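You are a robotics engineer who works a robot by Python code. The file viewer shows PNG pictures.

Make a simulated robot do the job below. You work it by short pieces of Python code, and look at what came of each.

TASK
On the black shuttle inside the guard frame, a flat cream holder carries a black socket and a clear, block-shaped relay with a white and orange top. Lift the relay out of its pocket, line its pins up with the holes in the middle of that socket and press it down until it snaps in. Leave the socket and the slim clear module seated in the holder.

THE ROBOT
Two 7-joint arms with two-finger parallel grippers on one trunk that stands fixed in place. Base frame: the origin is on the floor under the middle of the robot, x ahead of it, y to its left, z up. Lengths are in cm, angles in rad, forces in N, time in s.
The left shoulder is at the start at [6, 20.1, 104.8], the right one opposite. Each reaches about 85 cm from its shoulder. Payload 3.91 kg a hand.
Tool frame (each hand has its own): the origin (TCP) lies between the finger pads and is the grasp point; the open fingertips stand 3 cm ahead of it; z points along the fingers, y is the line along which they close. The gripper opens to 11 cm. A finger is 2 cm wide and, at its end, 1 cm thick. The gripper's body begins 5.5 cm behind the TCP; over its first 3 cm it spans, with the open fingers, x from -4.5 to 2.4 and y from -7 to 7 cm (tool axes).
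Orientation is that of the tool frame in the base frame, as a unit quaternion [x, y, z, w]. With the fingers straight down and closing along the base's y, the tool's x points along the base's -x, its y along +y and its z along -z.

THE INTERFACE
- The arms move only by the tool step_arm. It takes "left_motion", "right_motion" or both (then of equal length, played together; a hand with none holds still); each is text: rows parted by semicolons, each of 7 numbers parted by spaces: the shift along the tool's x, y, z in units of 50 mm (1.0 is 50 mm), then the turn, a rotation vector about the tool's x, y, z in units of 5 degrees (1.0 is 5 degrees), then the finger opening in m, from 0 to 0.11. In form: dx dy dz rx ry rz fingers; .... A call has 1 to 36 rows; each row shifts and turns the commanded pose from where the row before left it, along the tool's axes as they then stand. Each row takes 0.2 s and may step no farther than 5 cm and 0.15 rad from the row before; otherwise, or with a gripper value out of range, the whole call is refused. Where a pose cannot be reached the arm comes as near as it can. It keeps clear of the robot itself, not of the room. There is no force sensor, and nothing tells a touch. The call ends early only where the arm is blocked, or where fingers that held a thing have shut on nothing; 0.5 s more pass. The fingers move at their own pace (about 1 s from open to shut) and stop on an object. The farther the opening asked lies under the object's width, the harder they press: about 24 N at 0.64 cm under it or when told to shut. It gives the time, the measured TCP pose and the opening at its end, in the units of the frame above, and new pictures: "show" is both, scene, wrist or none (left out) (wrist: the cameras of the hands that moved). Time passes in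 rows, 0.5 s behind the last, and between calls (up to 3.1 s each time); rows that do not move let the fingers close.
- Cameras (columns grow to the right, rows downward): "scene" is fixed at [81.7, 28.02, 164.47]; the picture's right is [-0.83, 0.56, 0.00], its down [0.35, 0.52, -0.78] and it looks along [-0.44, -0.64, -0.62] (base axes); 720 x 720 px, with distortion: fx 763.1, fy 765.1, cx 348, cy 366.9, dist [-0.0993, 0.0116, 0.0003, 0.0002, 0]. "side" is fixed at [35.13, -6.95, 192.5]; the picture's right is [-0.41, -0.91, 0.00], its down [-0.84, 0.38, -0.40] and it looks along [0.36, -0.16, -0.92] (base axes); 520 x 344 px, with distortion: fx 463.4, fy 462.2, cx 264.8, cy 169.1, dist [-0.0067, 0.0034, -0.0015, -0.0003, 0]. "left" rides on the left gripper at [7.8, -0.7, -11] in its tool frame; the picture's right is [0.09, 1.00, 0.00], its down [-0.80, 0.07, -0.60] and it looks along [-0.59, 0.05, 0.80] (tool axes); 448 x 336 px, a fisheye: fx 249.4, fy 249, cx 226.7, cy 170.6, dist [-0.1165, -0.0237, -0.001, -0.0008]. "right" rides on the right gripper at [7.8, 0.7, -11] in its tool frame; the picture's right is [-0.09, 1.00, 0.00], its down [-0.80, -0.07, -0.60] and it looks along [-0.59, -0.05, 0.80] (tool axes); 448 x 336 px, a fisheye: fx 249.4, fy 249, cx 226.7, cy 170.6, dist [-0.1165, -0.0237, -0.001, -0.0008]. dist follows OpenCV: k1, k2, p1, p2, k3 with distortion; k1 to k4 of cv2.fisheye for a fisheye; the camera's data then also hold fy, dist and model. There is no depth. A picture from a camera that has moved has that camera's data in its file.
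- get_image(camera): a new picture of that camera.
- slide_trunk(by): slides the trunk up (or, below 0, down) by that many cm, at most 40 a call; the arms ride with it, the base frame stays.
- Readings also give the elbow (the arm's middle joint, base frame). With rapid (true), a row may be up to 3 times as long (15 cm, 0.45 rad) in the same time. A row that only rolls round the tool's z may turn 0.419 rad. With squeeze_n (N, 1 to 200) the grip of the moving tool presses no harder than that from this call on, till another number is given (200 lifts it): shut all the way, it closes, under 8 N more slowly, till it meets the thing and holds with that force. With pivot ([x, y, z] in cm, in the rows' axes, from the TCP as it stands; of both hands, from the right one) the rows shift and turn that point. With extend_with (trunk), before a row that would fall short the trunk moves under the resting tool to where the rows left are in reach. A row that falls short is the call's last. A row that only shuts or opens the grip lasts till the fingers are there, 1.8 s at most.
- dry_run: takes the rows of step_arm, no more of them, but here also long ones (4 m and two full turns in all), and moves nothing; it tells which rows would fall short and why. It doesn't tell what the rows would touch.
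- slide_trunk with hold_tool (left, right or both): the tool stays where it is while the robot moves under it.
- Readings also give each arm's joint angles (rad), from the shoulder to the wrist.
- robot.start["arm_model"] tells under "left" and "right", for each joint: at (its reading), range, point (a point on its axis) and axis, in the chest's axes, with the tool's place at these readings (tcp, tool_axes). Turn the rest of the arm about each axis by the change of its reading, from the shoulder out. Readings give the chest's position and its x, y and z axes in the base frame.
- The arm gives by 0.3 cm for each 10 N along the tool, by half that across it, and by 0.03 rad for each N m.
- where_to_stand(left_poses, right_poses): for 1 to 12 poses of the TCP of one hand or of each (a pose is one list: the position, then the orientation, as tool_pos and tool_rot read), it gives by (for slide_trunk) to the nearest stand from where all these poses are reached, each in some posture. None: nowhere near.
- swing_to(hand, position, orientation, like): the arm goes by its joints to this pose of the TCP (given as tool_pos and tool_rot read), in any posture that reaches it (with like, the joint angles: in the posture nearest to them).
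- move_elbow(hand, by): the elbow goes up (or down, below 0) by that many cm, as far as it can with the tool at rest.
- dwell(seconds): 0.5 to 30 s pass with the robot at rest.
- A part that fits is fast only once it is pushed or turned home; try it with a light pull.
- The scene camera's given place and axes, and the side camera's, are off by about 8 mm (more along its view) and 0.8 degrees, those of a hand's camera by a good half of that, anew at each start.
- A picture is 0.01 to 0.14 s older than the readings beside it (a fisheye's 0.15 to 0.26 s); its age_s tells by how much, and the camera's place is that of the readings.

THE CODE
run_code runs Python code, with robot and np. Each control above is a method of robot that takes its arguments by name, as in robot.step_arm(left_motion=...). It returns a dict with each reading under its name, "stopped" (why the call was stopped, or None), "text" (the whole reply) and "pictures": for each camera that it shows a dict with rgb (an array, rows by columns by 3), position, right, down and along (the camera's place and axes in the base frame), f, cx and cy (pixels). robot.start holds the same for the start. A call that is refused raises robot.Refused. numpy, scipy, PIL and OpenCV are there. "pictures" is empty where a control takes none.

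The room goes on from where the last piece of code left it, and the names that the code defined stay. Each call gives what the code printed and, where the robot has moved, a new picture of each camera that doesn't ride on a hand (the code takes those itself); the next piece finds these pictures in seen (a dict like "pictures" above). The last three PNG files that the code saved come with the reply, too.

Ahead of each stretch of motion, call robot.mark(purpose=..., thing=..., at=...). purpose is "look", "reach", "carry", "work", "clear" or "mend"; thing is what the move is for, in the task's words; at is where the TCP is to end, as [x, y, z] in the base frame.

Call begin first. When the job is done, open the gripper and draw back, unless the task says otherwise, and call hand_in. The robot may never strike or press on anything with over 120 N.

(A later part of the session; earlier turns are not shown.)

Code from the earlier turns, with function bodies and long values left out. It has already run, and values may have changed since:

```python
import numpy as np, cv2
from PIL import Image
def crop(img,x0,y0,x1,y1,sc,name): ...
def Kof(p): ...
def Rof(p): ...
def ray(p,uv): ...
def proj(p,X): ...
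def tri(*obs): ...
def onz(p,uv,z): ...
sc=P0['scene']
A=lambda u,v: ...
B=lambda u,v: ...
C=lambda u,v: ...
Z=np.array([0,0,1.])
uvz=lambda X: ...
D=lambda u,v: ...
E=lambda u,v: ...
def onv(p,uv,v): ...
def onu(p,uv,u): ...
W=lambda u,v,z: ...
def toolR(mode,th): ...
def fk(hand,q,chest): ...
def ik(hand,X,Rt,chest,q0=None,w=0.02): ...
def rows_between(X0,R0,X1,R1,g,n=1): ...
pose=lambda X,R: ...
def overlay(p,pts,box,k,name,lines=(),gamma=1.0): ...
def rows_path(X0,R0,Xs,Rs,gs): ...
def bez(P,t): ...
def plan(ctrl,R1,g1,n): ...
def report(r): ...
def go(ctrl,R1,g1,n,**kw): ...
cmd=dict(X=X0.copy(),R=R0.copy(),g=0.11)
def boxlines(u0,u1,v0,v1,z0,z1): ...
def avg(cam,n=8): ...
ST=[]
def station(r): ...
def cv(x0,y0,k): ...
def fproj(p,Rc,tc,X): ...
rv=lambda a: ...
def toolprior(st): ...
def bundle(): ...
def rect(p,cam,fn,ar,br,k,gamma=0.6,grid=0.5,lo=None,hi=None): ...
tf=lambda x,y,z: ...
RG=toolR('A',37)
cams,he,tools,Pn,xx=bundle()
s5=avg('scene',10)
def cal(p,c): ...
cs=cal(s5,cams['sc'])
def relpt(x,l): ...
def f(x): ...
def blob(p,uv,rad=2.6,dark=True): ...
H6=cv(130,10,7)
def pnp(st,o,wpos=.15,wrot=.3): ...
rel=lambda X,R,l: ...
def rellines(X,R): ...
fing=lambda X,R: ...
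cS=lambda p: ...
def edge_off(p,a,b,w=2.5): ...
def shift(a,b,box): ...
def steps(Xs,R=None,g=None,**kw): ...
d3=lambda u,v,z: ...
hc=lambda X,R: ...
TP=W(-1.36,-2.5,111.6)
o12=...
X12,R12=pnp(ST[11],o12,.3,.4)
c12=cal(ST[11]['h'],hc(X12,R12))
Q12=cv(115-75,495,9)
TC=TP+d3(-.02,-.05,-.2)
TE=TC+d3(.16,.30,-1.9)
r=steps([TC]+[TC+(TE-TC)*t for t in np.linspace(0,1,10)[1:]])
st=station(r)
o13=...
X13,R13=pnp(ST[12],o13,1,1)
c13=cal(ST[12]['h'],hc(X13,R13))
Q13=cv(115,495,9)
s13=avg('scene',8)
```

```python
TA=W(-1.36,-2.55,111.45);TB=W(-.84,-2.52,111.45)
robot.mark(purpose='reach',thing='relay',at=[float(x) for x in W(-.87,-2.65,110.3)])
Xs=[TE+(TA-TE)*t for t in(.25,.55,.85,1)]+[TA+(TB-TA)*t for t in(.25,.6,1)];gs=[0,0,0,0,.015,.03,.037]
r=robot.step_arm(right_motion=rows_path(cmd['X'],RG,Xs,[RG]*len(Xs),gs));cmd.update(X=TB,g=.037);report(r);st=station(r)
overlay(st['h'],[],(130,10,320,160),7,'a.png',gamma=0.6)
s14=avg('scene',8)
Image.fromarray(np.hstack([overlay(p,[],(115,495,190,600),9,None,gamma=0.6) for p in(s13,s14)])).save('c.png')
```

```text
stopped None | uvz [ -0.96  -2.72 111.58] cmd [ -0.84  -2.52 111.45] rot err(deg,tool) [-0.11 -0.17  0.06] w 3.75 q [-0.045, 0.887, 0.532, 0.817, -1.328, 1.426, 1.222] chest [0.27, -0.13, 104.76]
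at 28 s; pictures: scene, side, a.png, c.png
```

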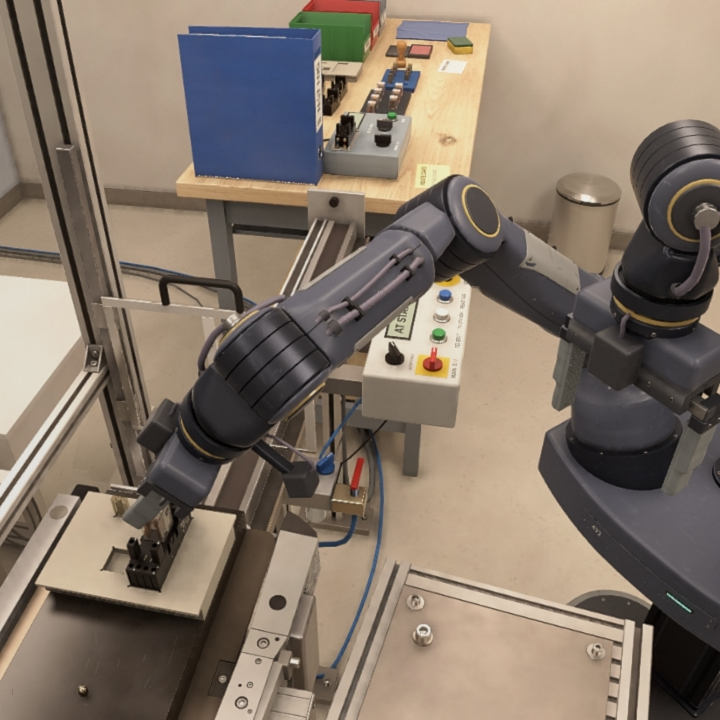

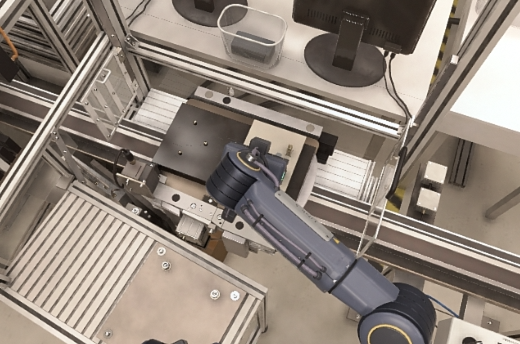

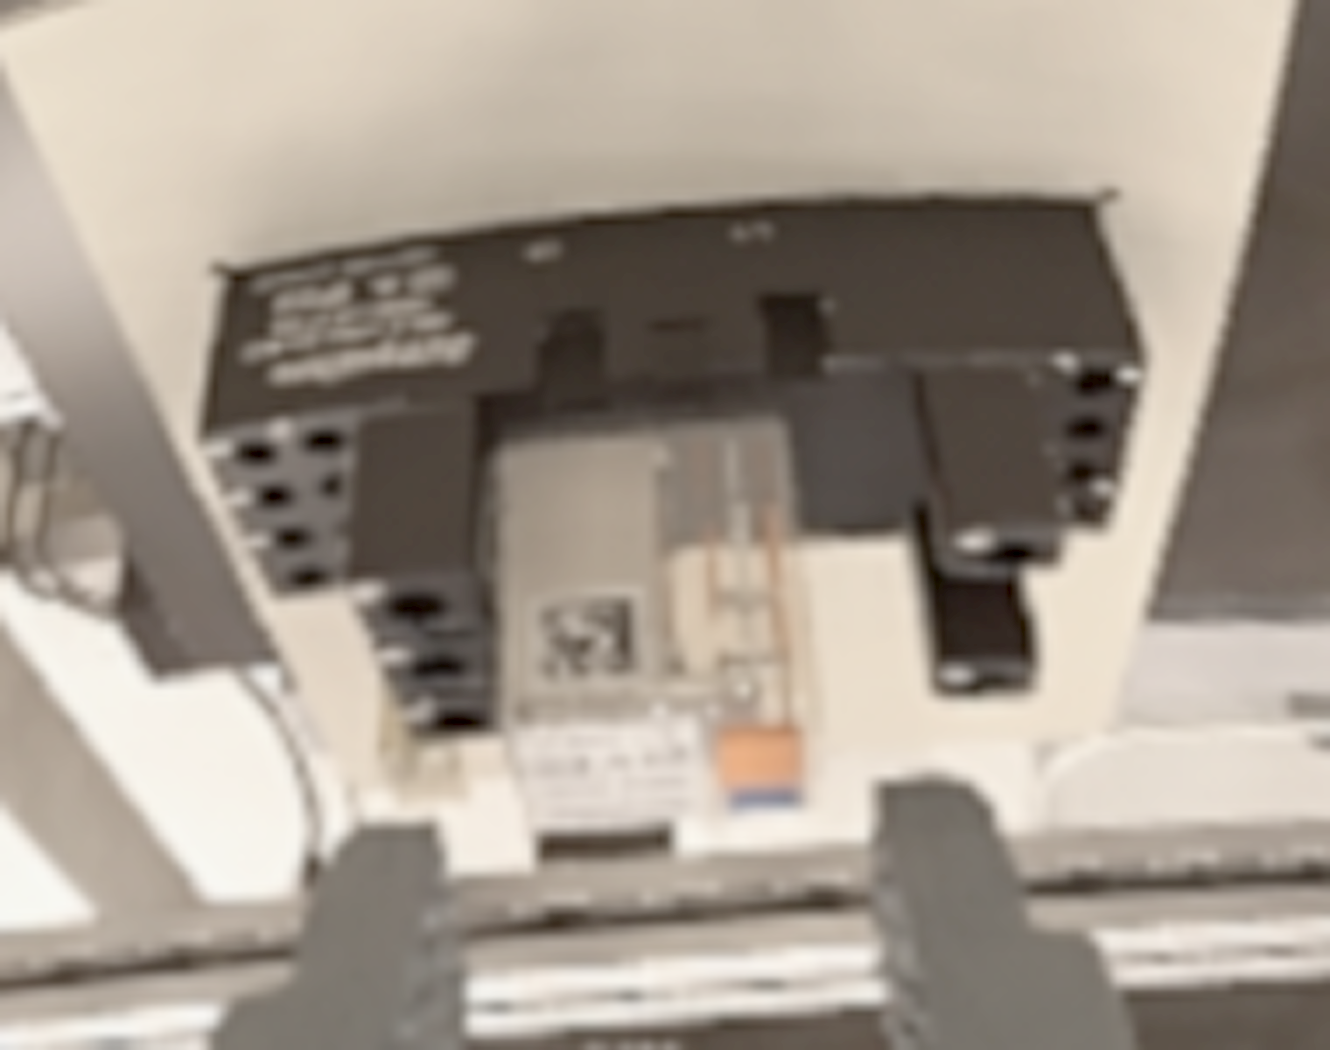

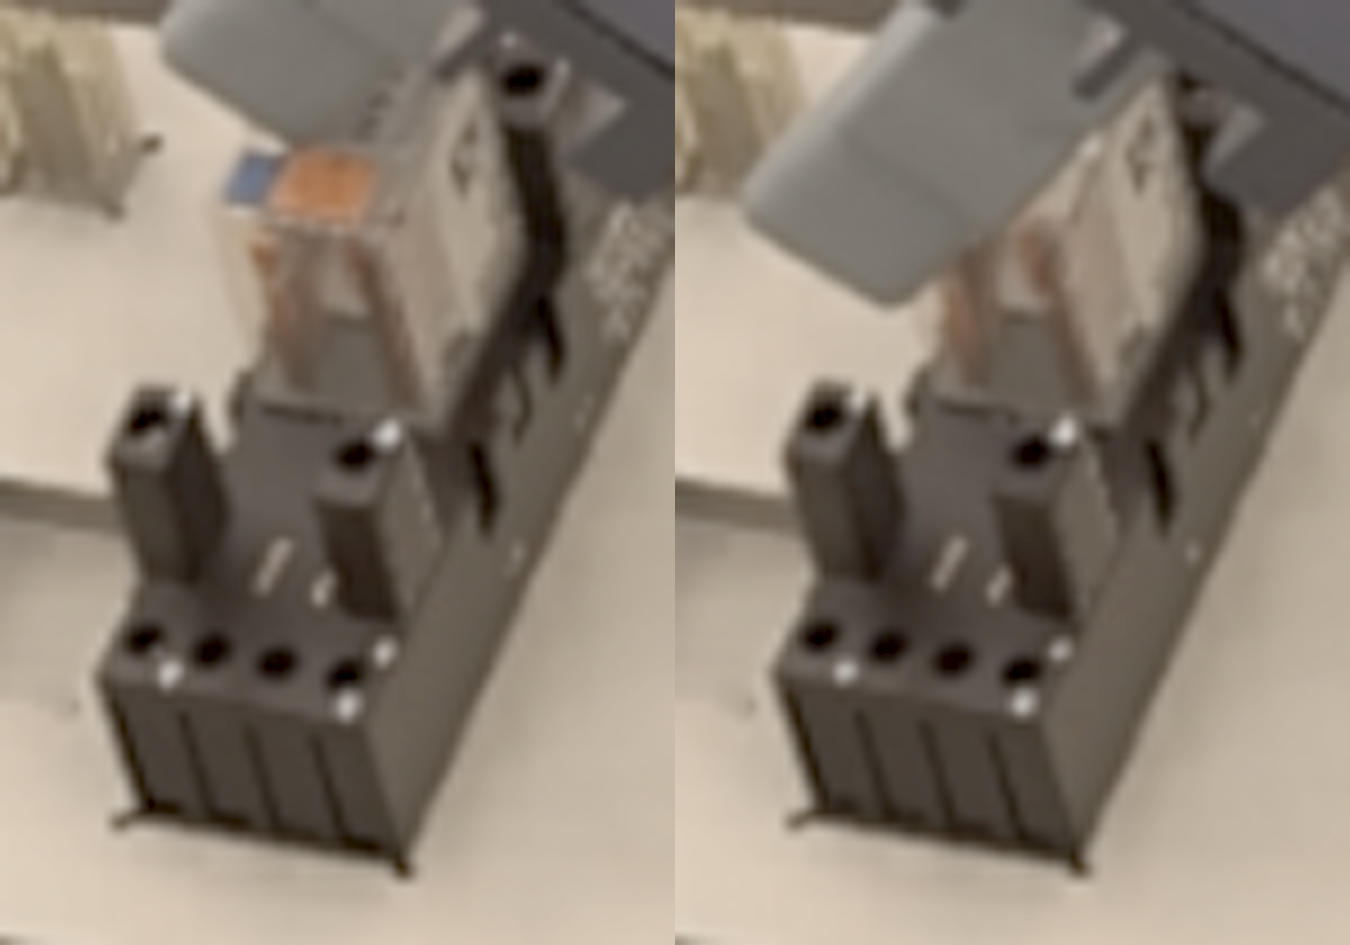

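```python
TG=TB+d3(.06,0,-1.2)
robot.mark(purpose='reach',thing='relay',at=[float(x) for x in TG])
Xs=[TB+(TG-TB)*t for t in(.2,.55,.85,1,1,1)];gs=[.037,.037,.037,.034,.031,0]
r=robot.step_arm(right_motion=rows_path(cmd['X'],RG,Xs,[RG]*len(Xs),gs),squeeze_n=10);cmd.update(X=TG,g=0.);report(r);sa=station(r)
robot.mark(purpose='work',thing='relay (light pull)',at=[float(x) for x in TG+Z*.15])
r=steps([TG+Z*.08,TG+Z*.15]);sb=station(r)
print('hand cam: relay',shift(sa['h'],sb['h'],(202,106,221,130)),'socket text',shift(sa['h'],sb['h'],(160,56,198,80)),'holder edge',shift(sa['h'],sb['h'],(100,0,160,50)))
print('scene: socket end',shift(sa['sc'],sb['sc'],(124,560,164,580)))
Image.fromarray(np.hstack([overlay(p['h'],[],(140,25,310,160),4,None,gamma=0.6) for p in(sa,sb)])).save('a.png')
Image.fromarray(np.hstack([overlay(p['sc'],[],(115,495,190,600),9,None,gamma=0.6) for p in(sa,sb)])).save('c.png')
```

```text
stopped None | uvz [ -0.66  -2.6  110.18] cmd [ -0.78  -2.52 110.25] rot err(deg,tool) [-0.03  0.03  0.03] w 2.67 q [-0.037, 0.894, 0.524, 0.845, -1.33, 1.403, 1.246] chest [0.27, -0.13, 104.76]
stopped None | uvz [ -0.67  -2.71 110.41] cmd [ -0.78  -2.52 110.4 ] rot err(deg,tool) [-0.03  0.03  0.03] w 2.67 q [-0.038, 0.894, 0.524, 0.838, -1.328, 1.407, 1.241] chest [0.28, -0.13, 104.76]
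hand cam: relay (array([0.01, 0.01], dtype=float32), 0.999) socket text (array([-0.21, -0.25], dtype=float32), 0.899) holder edge (array([ 0.54, -0.53], dtype=float32), 0.997)
scene: socket end (array([-0.29, -1.25], dtype=float32), 0.956)
at 31 s; pictures: scene, side, a.png, c.png
```

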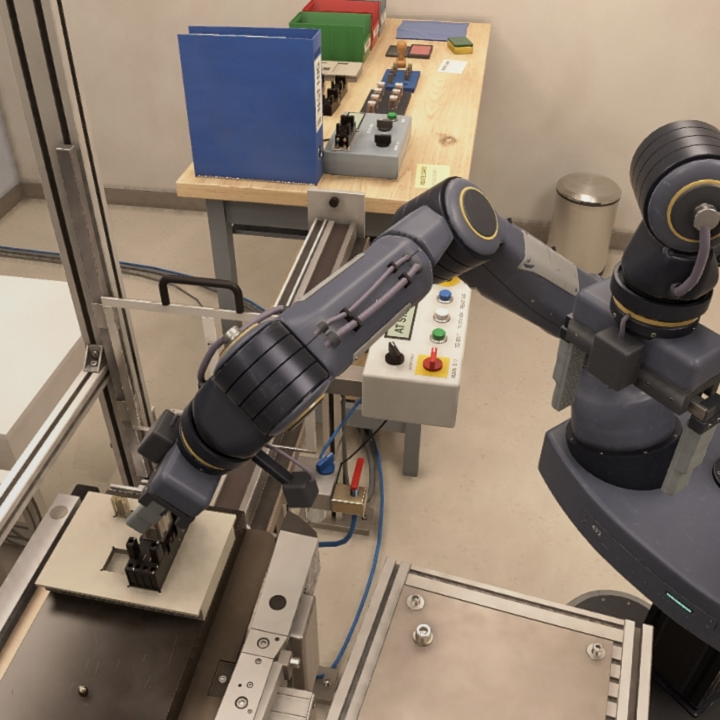

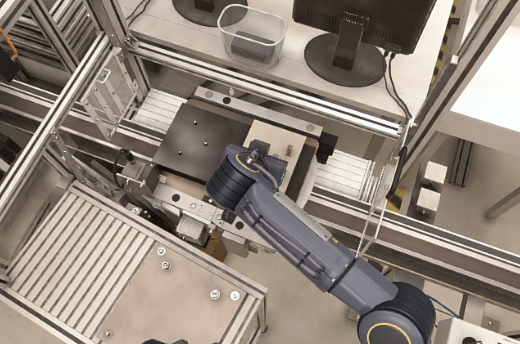

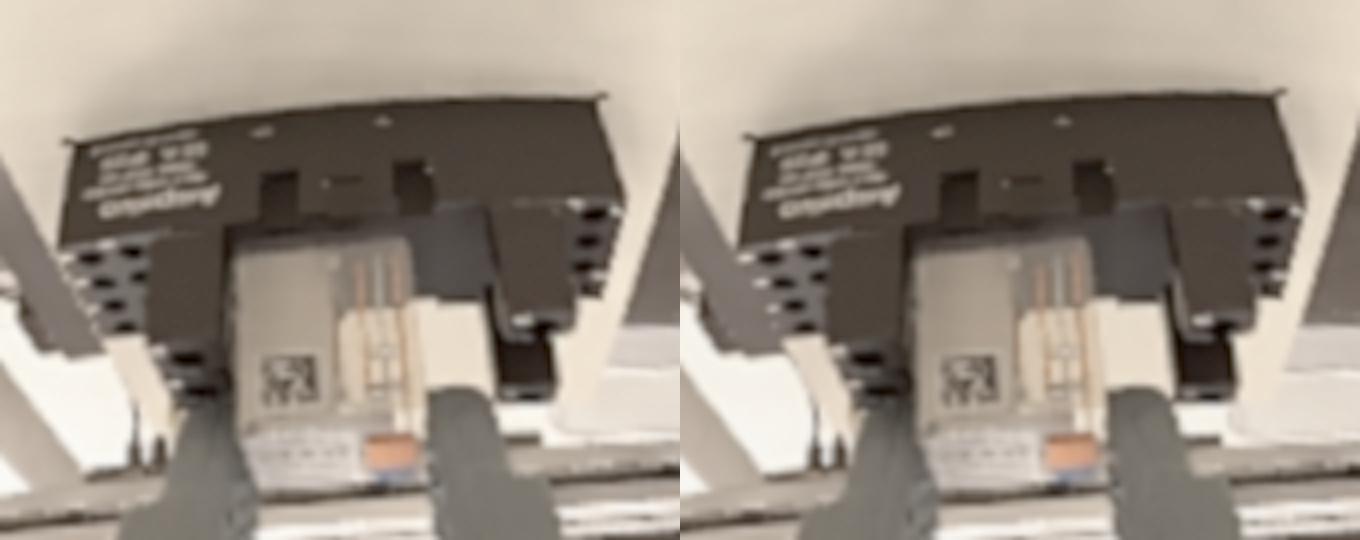

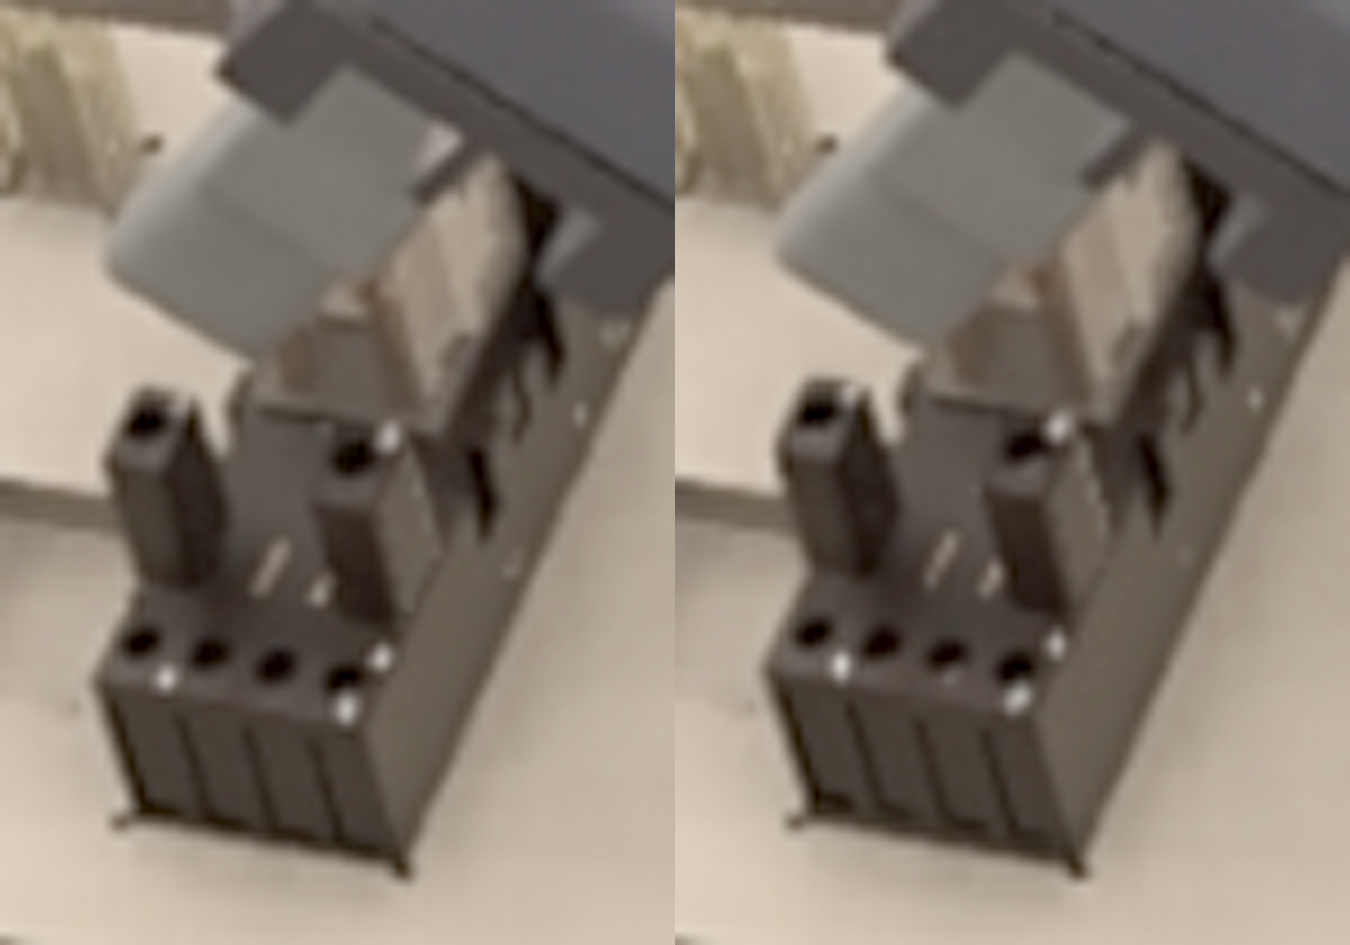

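```python
TS=TG-Z*.1
robot.mark(purpose='work',thing='relay and socket',at=[float(x) for x in TS])
r=steps([TG+Z*.03,TS])
TO=W(-1.5,-14,121.5)
robot.mark(purpose='clear',thing='relay',at=[float(x) for x in TO])
n=11;ts=np.arange(1,n+1)/n;ts=.25*ts+.75*(3*ts**2-2*ts**3)
Xs=[TS]+[bez([TS,TS+d3(0,-.8,6),TO],t) for t in ts];gs=[.035]+[.035+.045*t for t in ts]
rows=rows_path(cmd['X'],RG,Xs,[RG]*len(Xs),gs);d=robot.dry_run(right_motion=rows)['text'];print(d)
if 'every row' in d:
    r=robot.step_arm(right_motion=rows,squeeze_n=200);cmd.update(X=TO,g=.08);report(r);st=station(r)
    sF=avg('scene',10)
    print('socket vs start',shift(s5,sF,(124,560,164,580)),'vs after press',shift(s14,sF,(124,560,164,580)),'relay vs after press',shift(s14,sF,(146,526,170,543)),'module',shift(ST[0]['sc'],sF,(106,492,136,522)))
    Image.fromarray(np.hstack([overlay(p,[],(90,485,200,600),6,None,gamma=0.7) for p in(sc,sF)])).save('a.png')
    overlay(st['h'],[],(170,20,290,120),9,'b.png',gamma=0.7)
    overlay(st['sd'],[],(222,115,318,205),10,'c.png')
```

```text
stopped None | uvz [ -0.91  -2.57 110.18] cmd [ -0.78  -2.52 110.15] rot err(deg,tool) [0.18 0.12 0.18] w 2.67 q [-0.035, 0.888, 0.522, 0.852, -1.328, 1.401, 1.25] chest [0.27, -0.13, 104.77]
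every row is in reach
stopped None | uvz [ -1.48 -14.26 121.35] cmd [ -1.5 -14.  121.5] rot err(deg,tool) [-0.15 -0.06 -0.2 ] w 8.1 q [-0.232, 0.716, 0.571, 0.913, -1.286, 1.67, 1.306] chest [0.25, -0.11, 104.79]
socket vs start (array([ 0.43, -0.15], dtype=float32), 0.97) vs after press (array([-0.02,  0.33], dtype=float32), 0.988) relay vs after press (array([0.07, 0.36], dtype=float32), 0.974) module (array([0.19, 0.08], dtype=float32), 0.989)
at 36 s; pictures: scene, side, a.png, b.png, c.png
```

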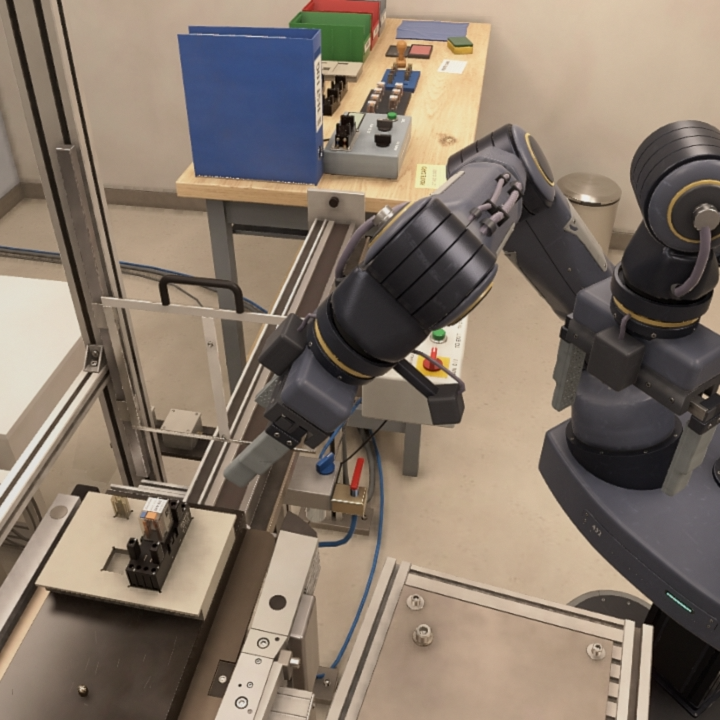

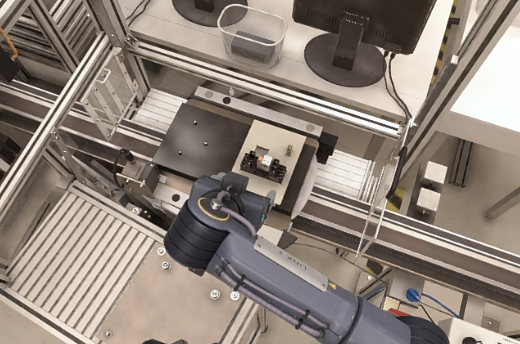

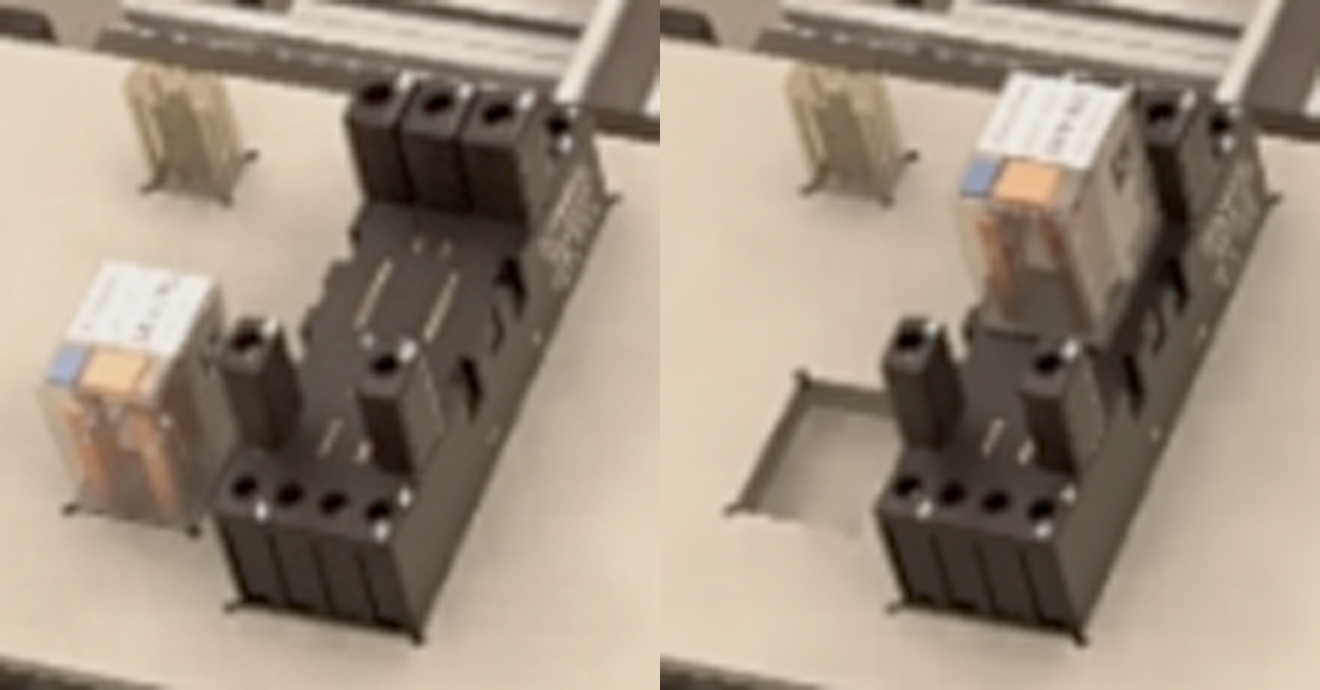

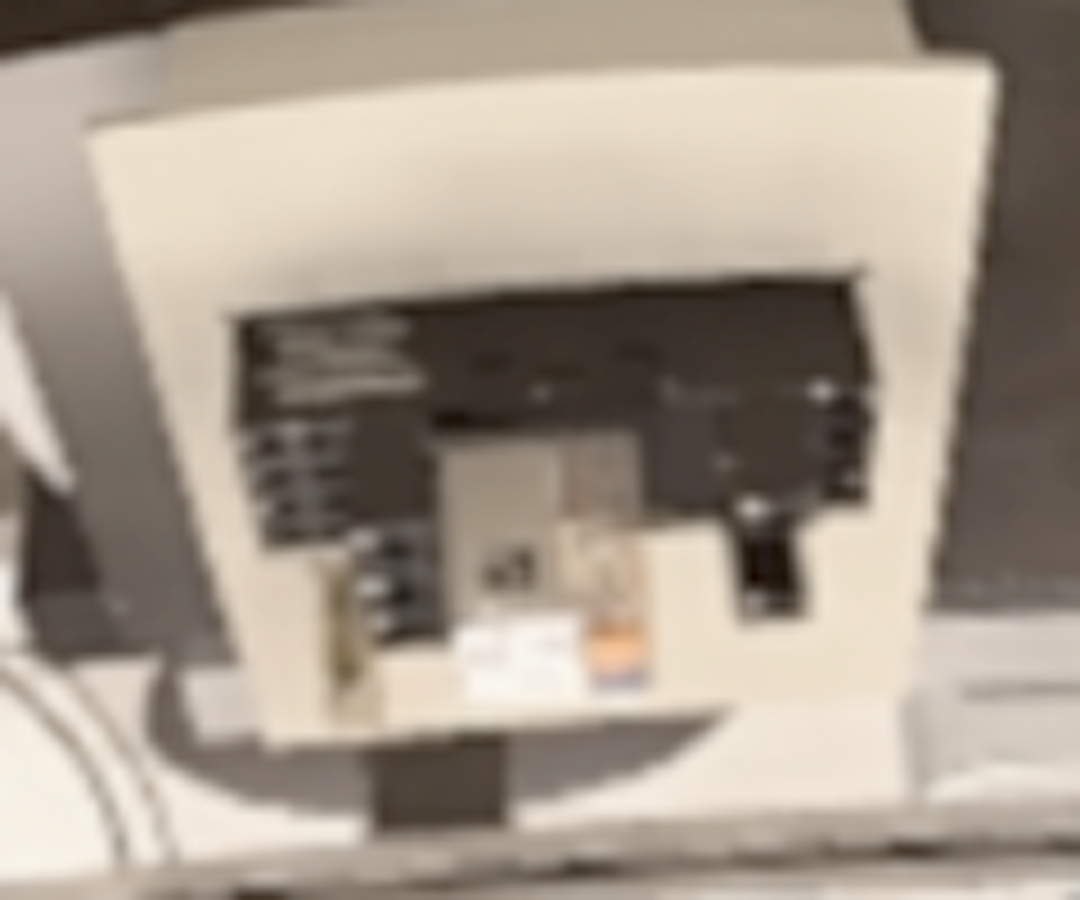

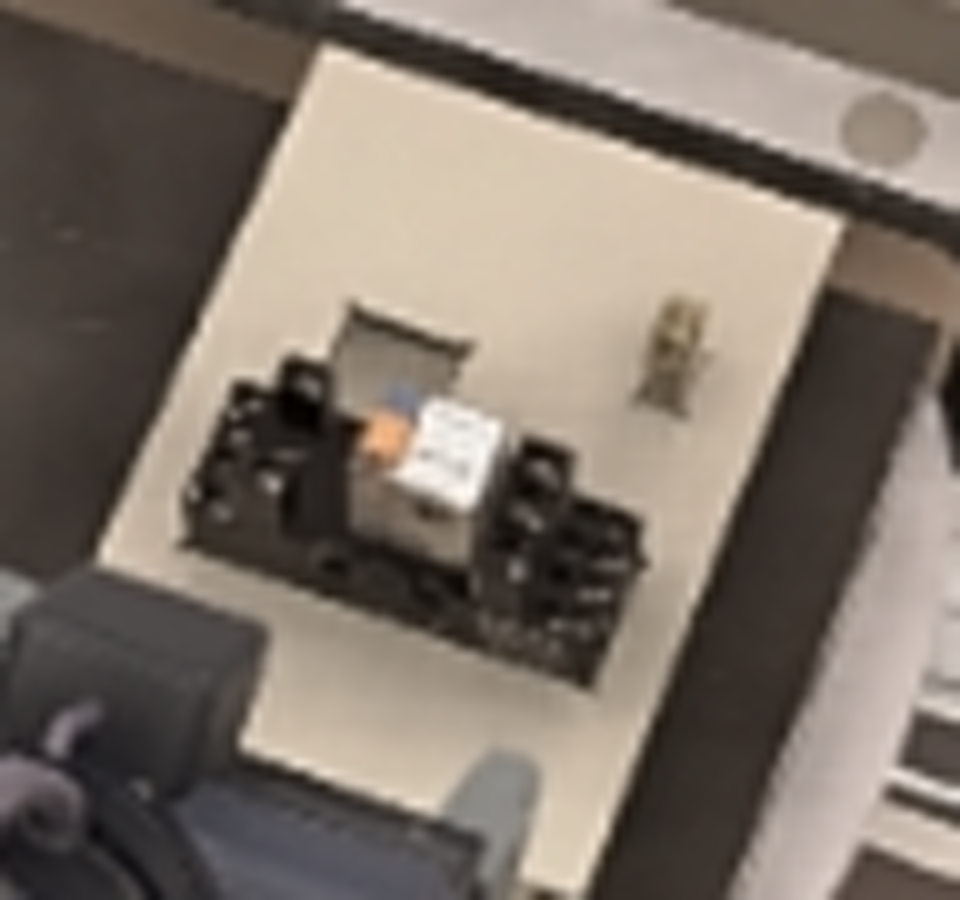

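Request:
hand_in()

```text
Handed in.
```

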